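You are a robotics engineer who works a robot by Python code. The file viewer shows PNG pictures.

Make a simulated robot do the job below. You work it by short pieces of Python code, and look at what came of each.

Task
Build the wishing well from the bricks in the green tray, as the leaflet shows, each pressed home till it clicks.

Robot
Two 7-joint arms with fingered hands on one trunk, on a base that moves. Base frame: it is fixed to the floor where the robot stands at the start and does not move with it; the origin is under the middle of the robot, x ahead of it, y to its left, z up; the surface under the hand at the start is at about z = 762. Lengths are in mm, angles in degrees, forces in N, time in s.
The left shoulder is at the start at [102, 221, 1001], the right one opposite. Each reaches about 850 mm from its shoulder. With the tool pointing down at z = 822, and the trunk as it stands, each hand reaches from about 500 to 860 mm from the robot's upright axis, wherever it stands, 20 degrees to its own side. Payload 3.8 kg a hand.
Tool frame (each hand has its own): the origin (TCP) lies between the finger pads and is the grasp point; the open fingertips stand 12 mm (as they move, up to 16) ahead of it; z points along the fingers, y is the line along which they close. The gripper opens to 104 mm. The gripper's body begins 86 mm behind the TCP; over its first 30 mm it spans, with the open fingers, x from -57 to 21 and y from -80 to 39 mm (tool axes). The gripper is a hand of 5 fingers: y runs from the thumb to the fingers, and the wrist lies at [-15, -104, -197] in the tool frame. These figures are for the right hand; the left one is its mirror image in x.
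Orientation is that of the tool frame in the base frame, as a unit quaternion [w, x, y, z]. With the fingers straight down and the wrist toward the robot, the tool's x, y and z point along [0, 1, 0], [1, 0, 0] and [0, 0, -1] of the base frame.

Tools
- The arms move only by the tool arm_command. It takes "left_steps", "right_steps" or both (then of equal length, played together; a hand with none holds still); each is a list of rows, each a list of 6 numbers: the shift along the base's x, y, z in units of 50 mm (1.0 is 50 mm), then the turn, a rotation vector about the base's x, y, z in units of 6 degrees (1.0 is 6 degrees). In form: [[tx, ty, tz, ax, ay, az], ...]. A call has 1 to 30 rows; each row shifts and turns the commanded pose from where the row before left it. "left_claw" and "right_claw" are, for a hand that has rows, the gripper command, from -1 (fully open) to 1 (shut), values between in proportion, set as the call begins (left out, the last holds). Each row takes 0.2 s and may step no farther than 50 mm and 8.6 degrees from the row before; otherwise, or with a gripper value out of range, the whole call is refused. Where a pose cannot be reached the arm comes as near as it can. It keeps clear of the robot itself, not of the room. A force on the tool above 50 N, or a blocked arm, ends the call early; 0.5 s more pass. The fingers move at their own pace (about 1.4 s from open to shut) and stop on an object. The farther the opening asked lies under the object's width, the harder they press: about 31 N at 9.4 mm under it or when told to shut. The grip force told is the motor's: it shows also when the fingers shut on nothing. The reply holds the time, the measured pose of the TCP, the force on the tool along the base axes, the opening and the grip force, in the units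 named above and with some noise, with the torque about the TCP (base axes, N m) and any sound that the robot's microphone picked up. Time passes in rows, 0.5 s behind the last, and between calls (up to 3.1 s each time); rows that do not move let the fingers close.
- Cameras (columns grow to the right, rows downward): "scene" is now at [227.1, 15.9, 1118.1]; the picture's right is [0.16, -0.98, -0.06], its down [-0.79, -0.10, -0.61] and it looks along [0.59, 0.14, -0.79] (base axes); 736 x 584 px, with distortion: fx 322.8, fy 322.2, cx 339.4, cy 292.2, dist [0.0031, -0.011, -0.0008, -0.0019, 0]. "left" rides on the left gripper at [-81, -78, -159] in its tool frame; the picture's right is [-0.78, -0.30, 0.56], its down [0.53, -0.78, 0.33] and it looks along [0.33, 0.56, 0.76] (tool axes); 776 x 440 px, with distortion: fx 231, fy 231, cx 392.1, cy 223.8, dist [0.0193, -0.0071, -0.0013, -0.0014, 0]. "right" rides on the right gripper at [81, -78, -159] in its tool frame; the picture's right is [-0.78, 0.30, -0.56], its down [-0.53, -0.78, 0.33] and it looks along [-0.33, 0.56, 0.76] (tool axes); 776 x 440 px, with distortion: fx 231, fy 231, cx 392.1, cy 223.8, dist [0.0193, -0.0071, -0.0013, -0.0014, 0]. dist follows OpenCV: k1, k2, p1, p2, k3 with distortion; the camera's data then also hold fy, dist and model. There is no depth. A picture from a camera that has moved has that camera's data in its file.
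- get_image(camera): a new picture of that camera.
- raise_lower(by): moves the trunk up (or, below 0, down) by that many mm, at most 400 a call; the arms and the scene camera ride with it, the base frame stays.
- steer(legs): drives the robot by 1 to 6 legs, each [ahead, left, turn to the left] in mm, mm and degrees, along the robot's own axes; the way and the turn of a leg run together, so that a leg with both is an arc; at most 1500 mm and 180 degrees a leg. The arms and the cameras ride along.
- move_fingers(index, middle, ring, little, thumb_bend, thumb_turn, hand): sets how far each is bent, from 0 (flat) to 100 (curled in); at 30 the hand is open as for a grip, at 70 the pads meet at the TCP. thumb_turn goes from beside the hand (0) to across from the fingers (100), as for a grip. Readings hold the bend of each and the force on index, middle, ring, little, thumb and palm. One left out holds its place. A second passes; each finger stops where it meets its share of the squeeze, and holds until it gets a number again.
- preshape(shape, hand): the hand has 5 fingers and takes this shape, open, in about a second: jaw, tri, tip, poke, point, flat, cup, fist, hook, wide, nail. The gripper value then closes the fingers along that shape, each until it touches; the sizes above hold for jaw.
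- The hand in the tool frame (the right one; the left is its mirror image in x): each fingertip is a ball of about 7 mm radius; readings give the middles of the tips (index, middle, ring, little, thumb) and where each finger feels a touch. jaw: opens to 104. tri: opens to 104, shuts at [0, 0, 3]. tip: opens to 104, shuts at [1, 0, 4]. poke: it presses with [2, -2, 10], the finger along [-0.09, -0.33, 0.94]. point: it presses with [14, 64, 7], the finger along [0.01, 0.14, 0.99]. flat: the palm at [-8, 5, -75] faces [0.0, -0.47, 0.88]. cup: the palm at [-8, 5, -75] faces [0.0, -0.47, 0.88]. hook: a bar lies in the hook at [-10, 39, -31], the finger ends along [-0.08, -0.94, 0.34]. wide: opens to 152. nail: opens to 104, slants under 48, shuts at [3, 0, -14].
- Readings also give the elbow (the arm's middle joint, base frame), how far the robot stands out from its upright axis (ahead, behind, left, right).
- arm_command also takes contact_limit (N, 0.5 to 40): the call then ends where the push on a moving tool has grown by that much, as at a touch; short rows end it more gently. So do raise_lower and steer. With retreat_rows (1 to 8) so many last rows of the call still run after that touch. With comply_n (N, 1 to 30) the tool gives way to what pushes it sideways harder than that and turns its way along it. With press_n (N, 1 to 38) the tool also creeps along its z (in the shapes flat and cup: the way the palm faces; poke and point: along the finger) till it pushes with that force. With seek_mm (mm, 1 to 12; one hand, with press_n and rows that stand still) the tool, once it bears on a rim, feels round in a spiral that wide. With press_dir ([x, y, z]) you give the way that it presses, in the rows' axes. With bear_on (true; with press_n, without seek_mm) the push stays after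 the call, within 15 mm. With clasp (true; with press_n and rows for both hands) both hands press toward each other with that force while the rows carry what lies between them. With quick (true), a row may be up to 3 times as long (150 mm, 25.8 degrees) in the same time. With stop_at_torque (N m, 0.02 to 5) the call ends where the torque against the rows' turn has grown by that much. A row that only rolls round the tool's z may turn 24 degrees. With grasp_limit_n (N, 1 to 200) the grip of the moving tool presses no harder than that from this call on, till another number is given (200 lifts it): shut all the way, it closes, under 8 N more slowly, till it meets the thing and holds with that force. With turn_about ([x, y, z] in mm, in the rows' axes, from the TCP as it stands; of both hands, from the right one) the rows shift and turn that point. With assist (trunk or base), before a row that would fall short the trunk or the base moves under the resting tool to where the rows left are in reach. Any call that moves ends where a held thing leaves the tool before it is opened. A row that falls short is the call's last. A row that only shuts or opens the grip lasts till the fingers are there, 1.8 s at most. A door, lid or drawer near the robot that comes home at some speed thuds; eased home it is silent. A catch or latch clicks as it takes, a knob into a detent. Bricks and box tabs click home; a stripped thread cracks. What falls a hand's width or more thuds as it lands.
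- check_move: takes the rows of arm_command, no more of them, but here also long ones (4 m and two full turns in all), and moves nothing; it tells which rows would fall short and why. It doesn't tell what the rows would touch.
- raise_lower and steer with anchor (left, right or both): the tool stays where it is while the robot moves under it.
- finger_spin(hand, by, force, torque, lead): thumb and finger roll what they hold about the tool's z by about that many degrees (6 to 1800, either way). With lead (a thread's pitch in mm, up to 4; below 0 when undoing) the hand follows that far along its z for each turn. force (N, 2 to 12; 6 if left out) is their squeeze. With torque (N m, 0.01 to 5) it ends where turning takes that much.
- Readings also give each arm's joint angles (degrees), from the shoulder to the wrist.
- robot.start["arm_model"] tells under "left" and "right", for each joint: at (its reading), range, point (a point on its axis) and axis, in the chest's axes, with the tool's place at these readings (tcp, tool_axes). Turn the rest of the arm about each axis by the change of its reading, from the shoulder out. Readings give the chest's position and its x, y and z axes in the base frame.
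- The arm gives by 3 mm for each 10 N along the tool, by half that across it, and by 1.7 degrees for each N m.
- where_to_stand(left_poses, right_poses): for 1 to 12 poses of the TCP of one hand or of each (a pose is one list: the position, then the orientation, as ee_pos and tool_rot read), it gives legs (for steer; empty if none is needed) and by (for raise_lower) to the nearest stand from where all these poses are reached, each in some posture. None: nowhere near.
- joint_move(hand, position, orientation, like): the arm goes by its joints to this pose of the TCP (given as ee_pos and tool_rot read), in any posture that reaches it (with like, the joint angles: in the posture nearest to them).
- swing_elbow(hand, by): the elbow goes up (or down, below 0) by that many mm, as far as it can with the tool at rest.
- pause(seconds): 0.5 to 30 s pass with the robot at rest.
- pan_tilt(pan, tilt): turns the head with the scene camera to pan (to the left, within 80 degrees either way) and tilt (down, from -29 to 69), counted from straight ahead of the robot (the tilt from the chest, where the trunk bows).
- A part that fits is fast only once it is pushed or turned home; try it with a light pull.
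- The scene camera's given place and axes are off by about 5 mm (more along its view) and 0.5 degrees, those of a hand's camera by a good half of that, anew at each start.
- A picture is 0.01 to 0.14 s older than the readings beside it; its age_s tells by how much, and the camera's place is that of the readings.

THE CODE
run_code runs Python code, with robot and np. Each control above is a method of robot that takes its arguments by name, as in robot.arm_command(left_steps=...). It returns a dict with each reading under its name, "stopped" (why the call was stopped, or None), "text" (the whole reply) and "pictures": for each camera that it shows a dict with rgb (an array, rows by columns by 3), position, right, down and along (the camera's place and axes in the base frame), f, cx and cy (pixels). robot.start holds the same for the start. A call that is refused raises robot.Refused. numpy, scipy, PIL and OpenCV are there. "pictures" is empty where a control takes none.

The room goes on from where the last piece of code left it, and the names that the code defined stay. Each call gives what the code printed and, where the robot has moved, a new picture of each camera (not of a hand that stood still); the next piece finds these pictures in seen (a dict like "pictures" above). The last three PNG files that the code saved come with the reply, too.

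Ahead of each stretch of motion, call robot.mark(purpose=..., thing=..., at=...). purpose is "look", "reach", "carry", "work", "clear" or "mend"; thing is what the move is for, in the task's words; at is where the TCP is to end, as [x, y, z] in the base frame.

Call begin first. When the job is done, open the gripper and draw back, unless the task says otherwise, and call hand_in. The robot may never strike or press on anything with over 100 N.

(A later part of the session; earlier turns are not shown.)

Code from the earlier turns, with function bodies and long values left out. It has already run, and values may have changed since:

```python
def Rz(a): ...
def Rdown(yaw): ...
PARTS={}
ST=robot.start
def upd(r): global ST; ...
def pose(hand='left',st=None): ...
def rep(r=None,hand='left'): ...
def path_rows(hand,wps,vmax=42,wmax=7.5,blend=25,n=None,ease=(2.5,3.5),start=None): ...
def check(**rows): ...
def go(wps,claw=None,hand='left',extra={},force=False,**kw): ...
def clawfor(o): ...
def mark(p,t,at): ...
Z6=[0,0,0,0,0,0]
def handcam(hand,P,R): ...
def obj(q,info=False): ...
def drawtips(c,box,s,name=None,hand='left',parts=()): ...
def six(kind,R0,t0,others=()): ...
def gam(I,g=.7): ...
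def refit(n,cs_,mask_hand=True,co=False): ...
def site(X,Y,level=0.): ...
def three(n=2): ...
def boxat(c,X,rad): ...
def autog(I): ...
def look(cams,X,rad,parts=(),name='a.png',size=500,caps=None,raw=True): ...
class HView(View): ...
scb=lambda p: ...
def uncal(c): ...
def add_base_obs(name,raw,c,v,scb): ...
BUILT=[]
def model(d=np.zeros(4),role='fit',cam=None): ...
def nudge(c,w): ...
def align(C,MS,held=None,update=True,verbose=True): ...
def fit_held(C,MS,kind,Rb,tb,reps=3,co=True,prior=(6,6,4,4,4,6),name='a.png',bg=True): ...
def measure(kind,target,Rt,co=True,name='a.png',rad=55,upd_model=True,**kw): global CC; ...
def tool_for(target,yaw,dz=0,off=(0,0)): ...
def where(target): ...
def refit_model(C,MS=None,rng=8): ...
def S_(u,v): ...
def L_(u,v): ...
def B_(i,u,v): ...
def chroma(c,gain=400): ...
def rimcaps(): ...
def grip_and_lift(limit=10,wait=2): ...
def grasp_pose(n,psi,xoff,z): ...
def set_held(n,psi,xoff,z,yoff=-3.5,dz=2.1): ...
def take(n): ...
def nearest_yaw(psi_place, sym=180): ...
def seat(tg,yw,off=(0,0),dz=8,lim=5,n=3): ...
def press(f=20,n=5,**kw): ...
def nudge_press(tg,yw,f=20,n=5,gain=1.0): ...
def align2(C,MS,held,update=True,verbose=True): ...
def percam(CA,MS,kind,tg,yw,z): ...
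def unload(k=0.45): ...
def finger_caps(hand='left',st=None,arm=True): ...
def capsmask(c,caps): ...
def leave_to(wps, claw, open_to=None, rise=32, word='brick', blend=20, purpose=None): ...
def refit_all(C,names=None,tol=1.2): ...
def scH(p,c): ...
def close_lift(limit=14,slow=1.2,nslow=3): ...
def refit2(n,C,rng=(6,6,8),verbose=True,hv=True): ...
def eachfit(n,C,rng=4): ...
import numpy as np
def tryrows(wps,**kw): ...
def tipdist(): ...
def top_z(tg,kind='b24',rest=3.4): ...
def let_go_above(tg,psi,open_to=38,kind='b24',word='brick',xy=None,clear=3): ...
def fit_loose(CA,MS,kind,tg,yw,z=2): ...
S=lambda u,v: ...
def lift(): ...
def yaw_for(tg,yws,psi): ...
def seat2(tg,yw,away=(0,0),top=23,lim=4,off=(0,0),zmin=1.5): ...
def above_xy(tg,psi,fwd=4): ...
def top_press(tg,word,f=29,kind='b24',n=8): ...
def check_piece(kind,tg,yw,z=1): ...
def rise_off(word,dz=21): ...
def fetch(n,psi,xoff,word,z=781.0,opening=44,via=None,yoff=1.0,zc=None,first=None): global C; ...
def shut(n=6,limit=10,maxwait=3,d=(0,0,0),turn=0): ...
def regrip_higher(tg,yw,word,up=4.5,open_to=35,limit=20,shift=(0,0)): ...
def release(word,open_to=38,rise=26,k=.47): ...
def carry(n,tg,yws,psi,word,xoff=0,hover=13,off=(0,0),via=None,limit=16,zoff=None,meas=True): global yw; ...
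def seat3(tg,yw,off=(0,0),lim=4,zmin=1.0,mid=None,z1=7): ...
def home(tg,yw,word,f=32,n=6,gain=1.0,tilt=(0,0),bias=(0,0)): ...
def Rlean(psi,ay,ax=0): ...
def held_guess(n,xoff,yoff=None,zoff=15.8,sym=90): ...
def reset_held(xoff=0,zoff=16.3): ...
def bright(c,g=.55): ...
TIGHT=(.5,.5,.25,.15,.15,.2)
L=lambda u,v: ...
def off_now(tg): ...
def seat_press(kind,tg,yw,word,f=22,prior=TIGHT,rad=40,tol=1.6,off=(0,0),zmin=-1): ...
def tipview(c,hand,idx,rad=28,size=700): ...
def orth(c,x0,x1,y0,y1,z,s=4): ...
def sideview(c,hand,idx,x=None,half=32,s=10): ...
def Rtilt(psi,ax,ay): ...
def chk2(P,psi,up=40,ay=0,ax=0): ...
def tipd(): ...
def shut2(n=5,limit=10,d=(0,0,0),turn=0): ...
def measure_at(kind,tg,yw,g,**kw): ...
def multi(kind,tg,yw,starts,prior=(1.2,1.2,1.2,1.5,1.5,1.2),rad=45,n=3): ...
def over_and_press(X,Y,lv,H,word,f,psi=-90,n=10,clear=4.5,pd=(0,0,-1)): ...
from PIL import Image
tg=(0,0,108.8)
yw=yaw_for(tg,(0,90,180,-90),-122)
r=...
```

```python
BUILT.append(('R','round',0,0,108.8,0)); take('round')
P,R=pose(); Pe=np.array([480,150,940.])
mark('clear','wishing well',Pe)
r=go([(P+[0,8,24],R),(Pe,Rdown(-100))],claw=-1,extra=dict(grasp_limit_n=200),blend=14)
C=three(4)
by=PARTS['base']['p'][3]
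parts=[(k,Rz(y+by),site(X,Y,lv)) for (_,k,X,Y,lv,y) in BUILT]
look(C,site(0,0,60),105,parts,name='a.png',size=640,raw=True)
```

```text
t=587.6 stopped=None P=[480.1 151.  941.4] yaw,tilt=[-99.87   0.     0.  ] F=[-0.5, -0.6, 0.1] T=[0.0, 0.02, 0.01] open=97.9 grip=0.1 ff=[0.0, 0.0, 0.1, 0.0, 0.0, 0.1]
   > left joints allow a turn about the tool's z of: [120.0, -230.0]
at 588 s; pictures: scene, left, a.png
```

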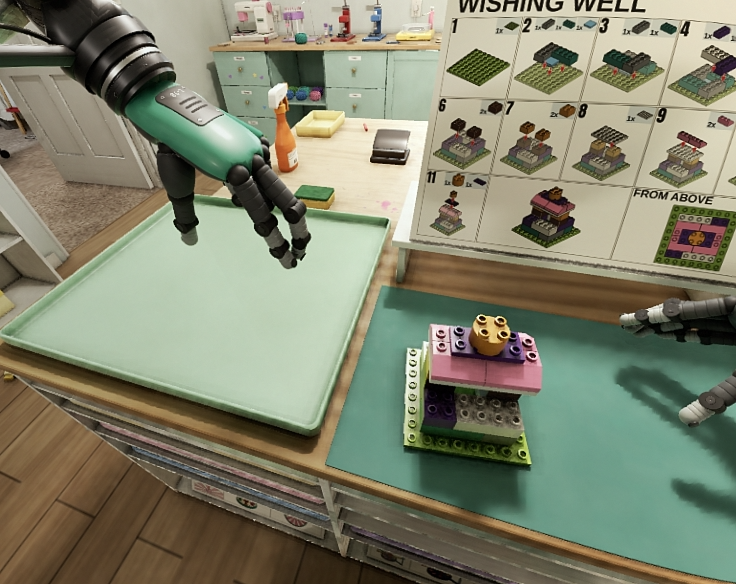

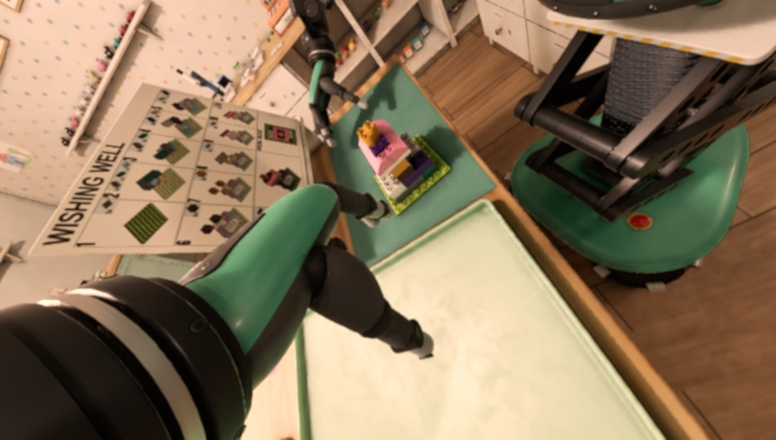

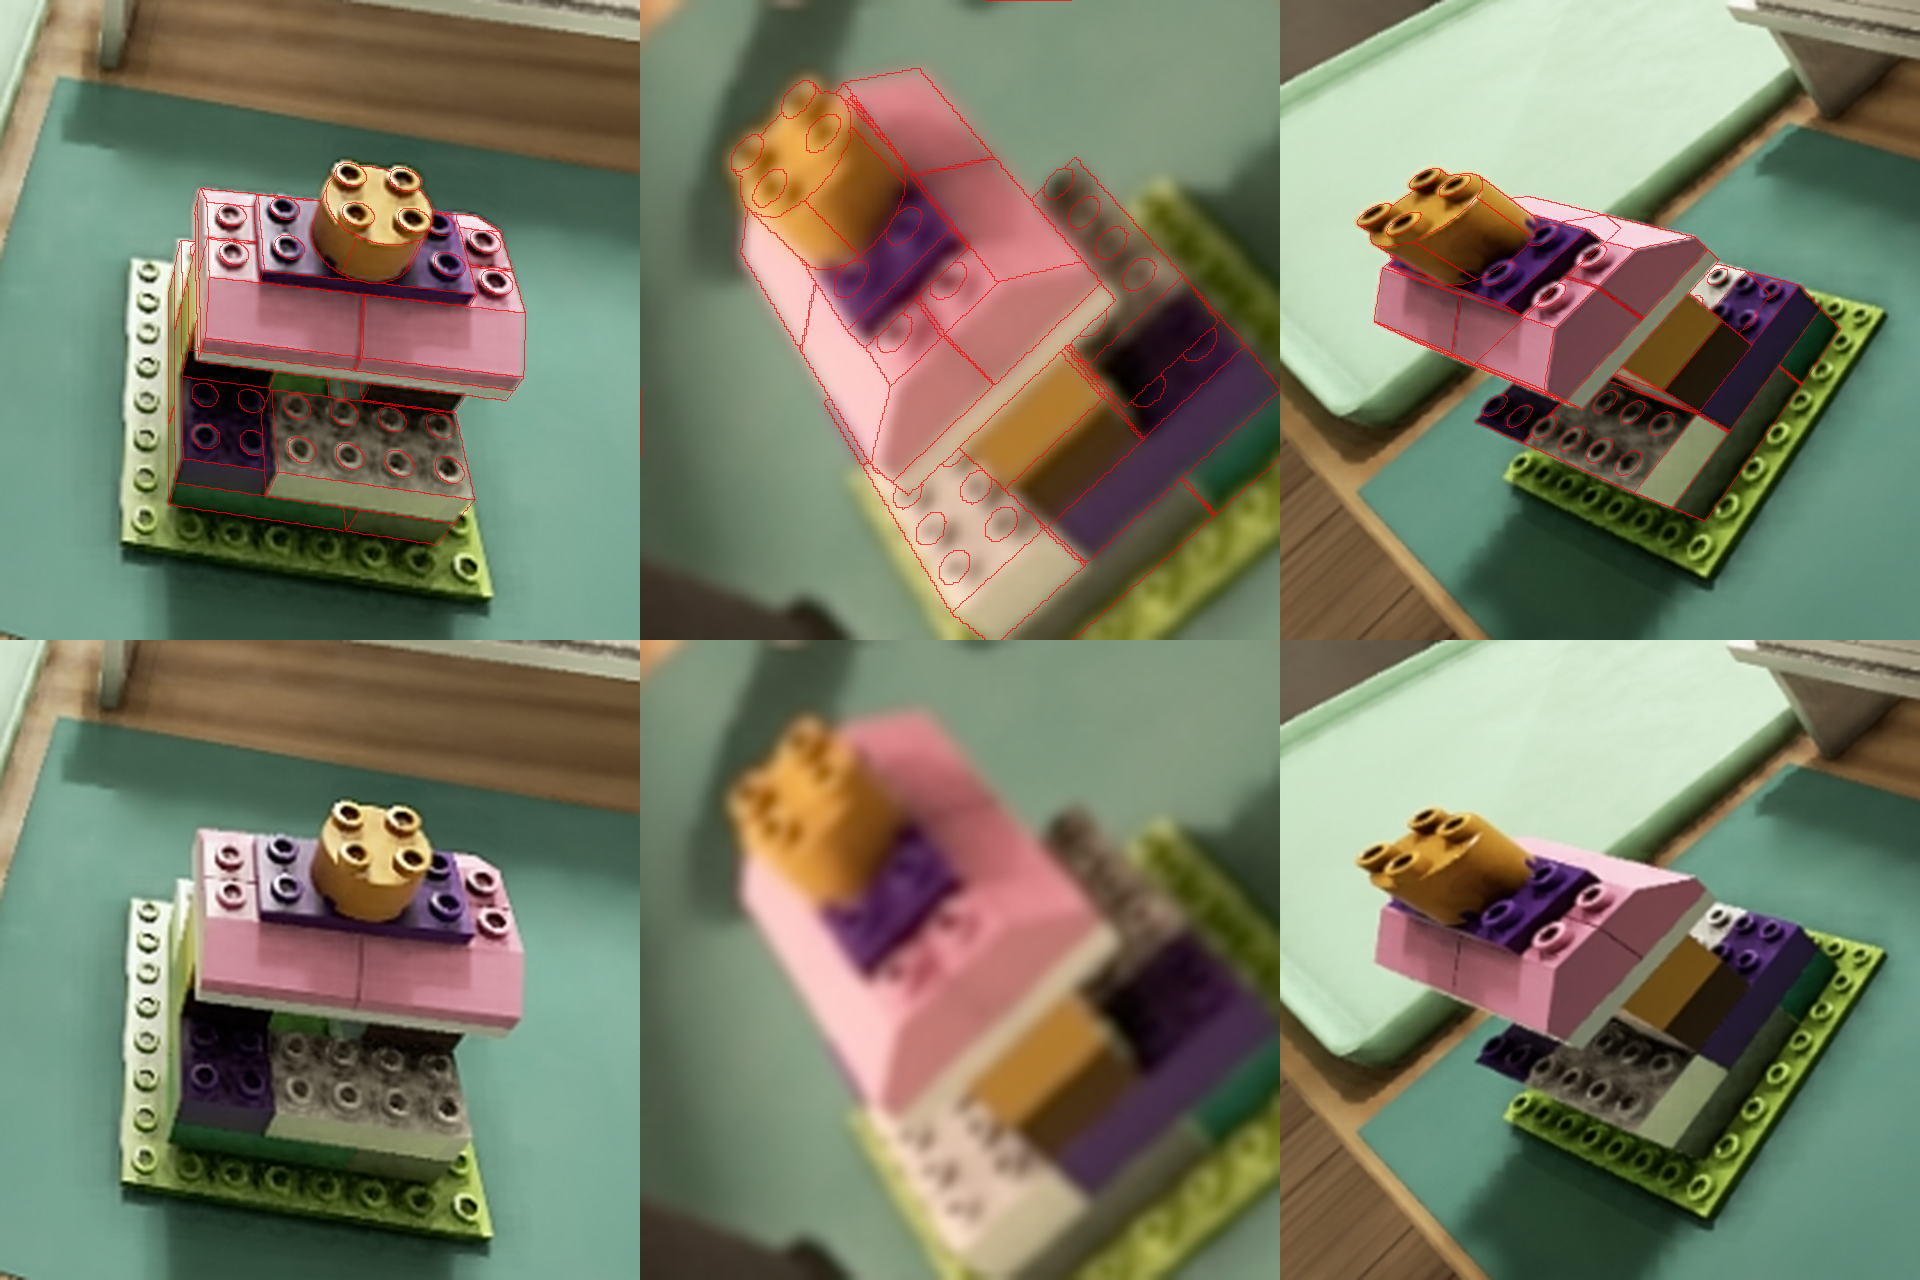

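```python
C=three(6)
rgb=np.asarray(C[2]['rgb']).astype(np.uint8)
Image.fromarray(rgb[20:165,240:600]).resize((1800,725),Image.LANCZOS).save('leaf.png')
s0=robot.start['pictures']['scene']['rgb']; s1=np.asarray(C[0]['rgb']).astype(np.uint8)
Image.fromarray(np.hstack([np.asarray(s0).astype(np.uint8),s1])).save('cmp.png')
print(PARTS['base']['p'], ST['left_ee_pos'],ST['left_opening'],ST['right_ee_pos'],ST['right_opening'])
```

```text
[432.09 -93.37 762.3   -2.51] [480.1, 151.0, 941.4] 97.9 [462.1, -290.3, 824.4] 103.7
at 595 s; pictures: leaf.png, cmp.png
```

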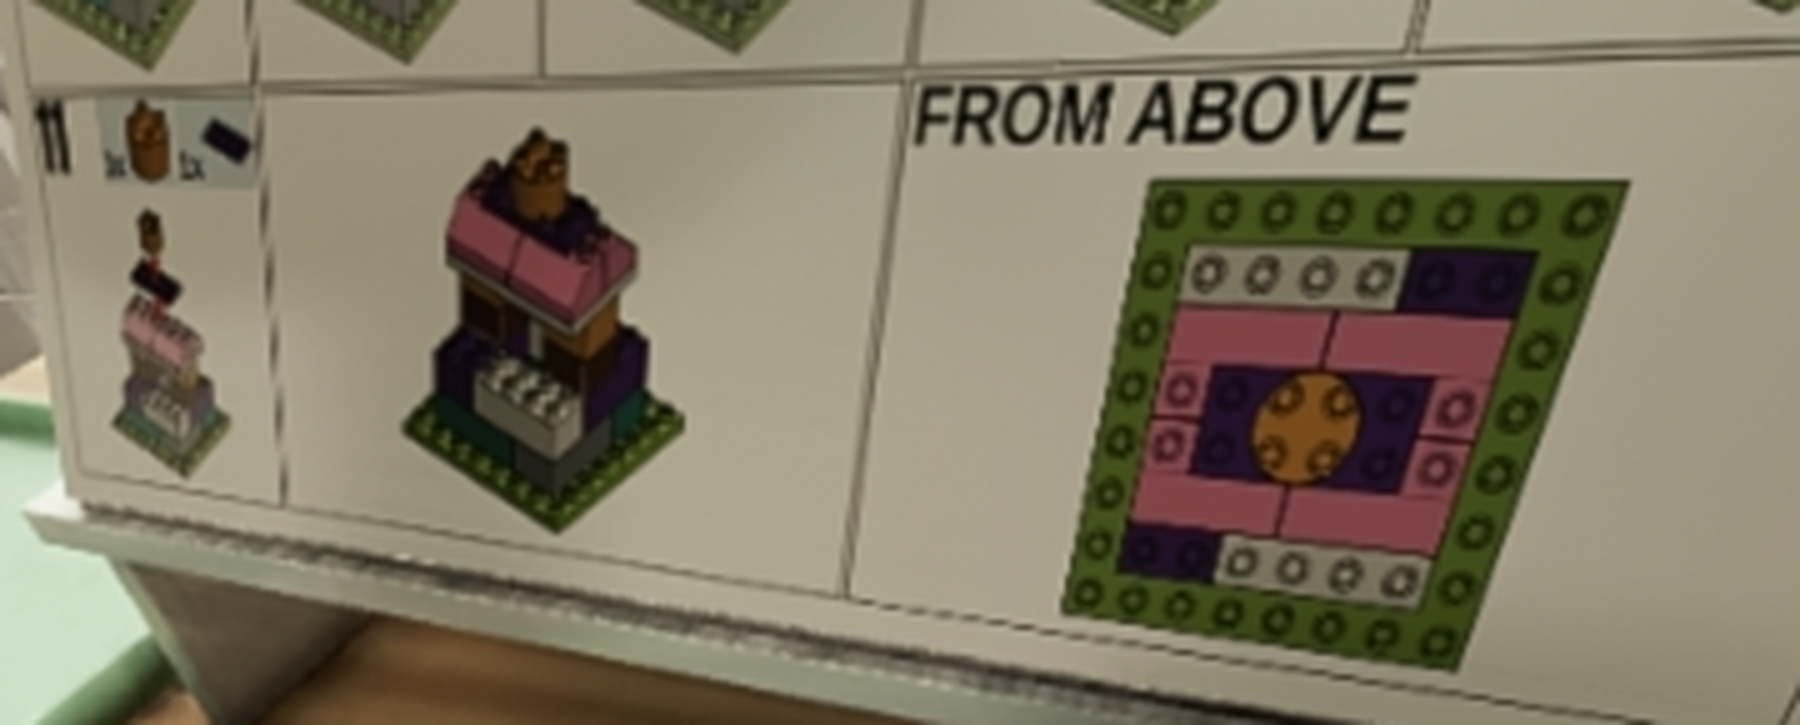

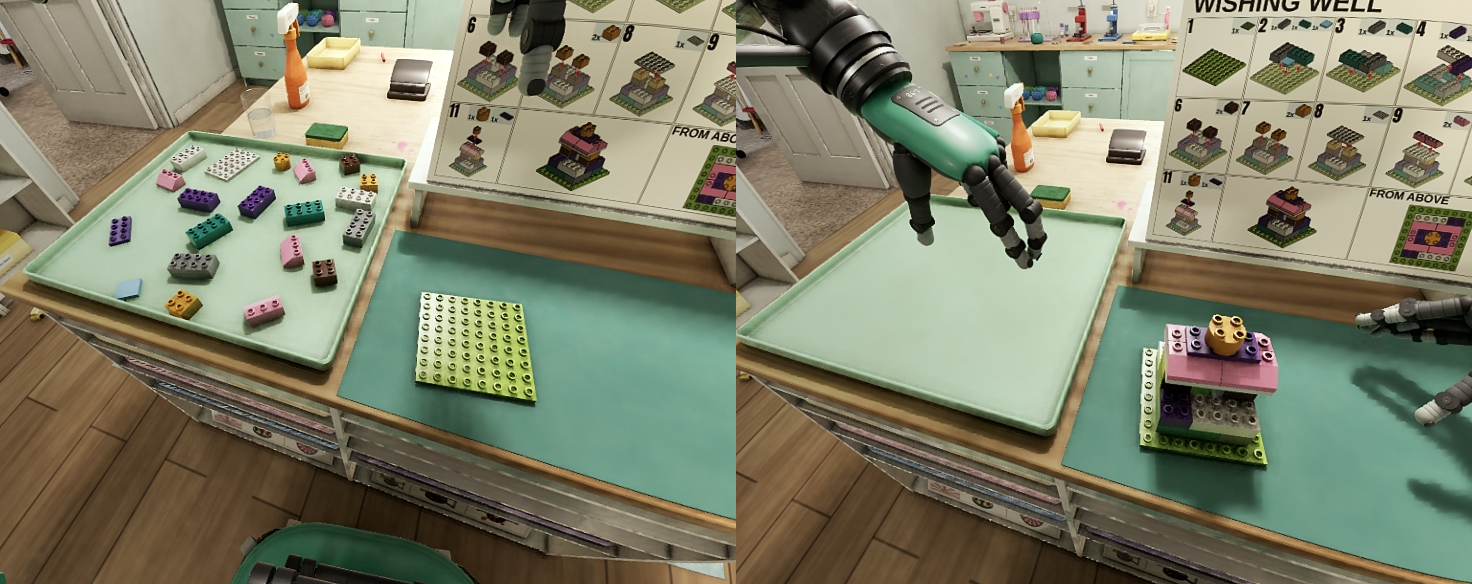

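Request:
hand_in()

```text
Handed in.
```

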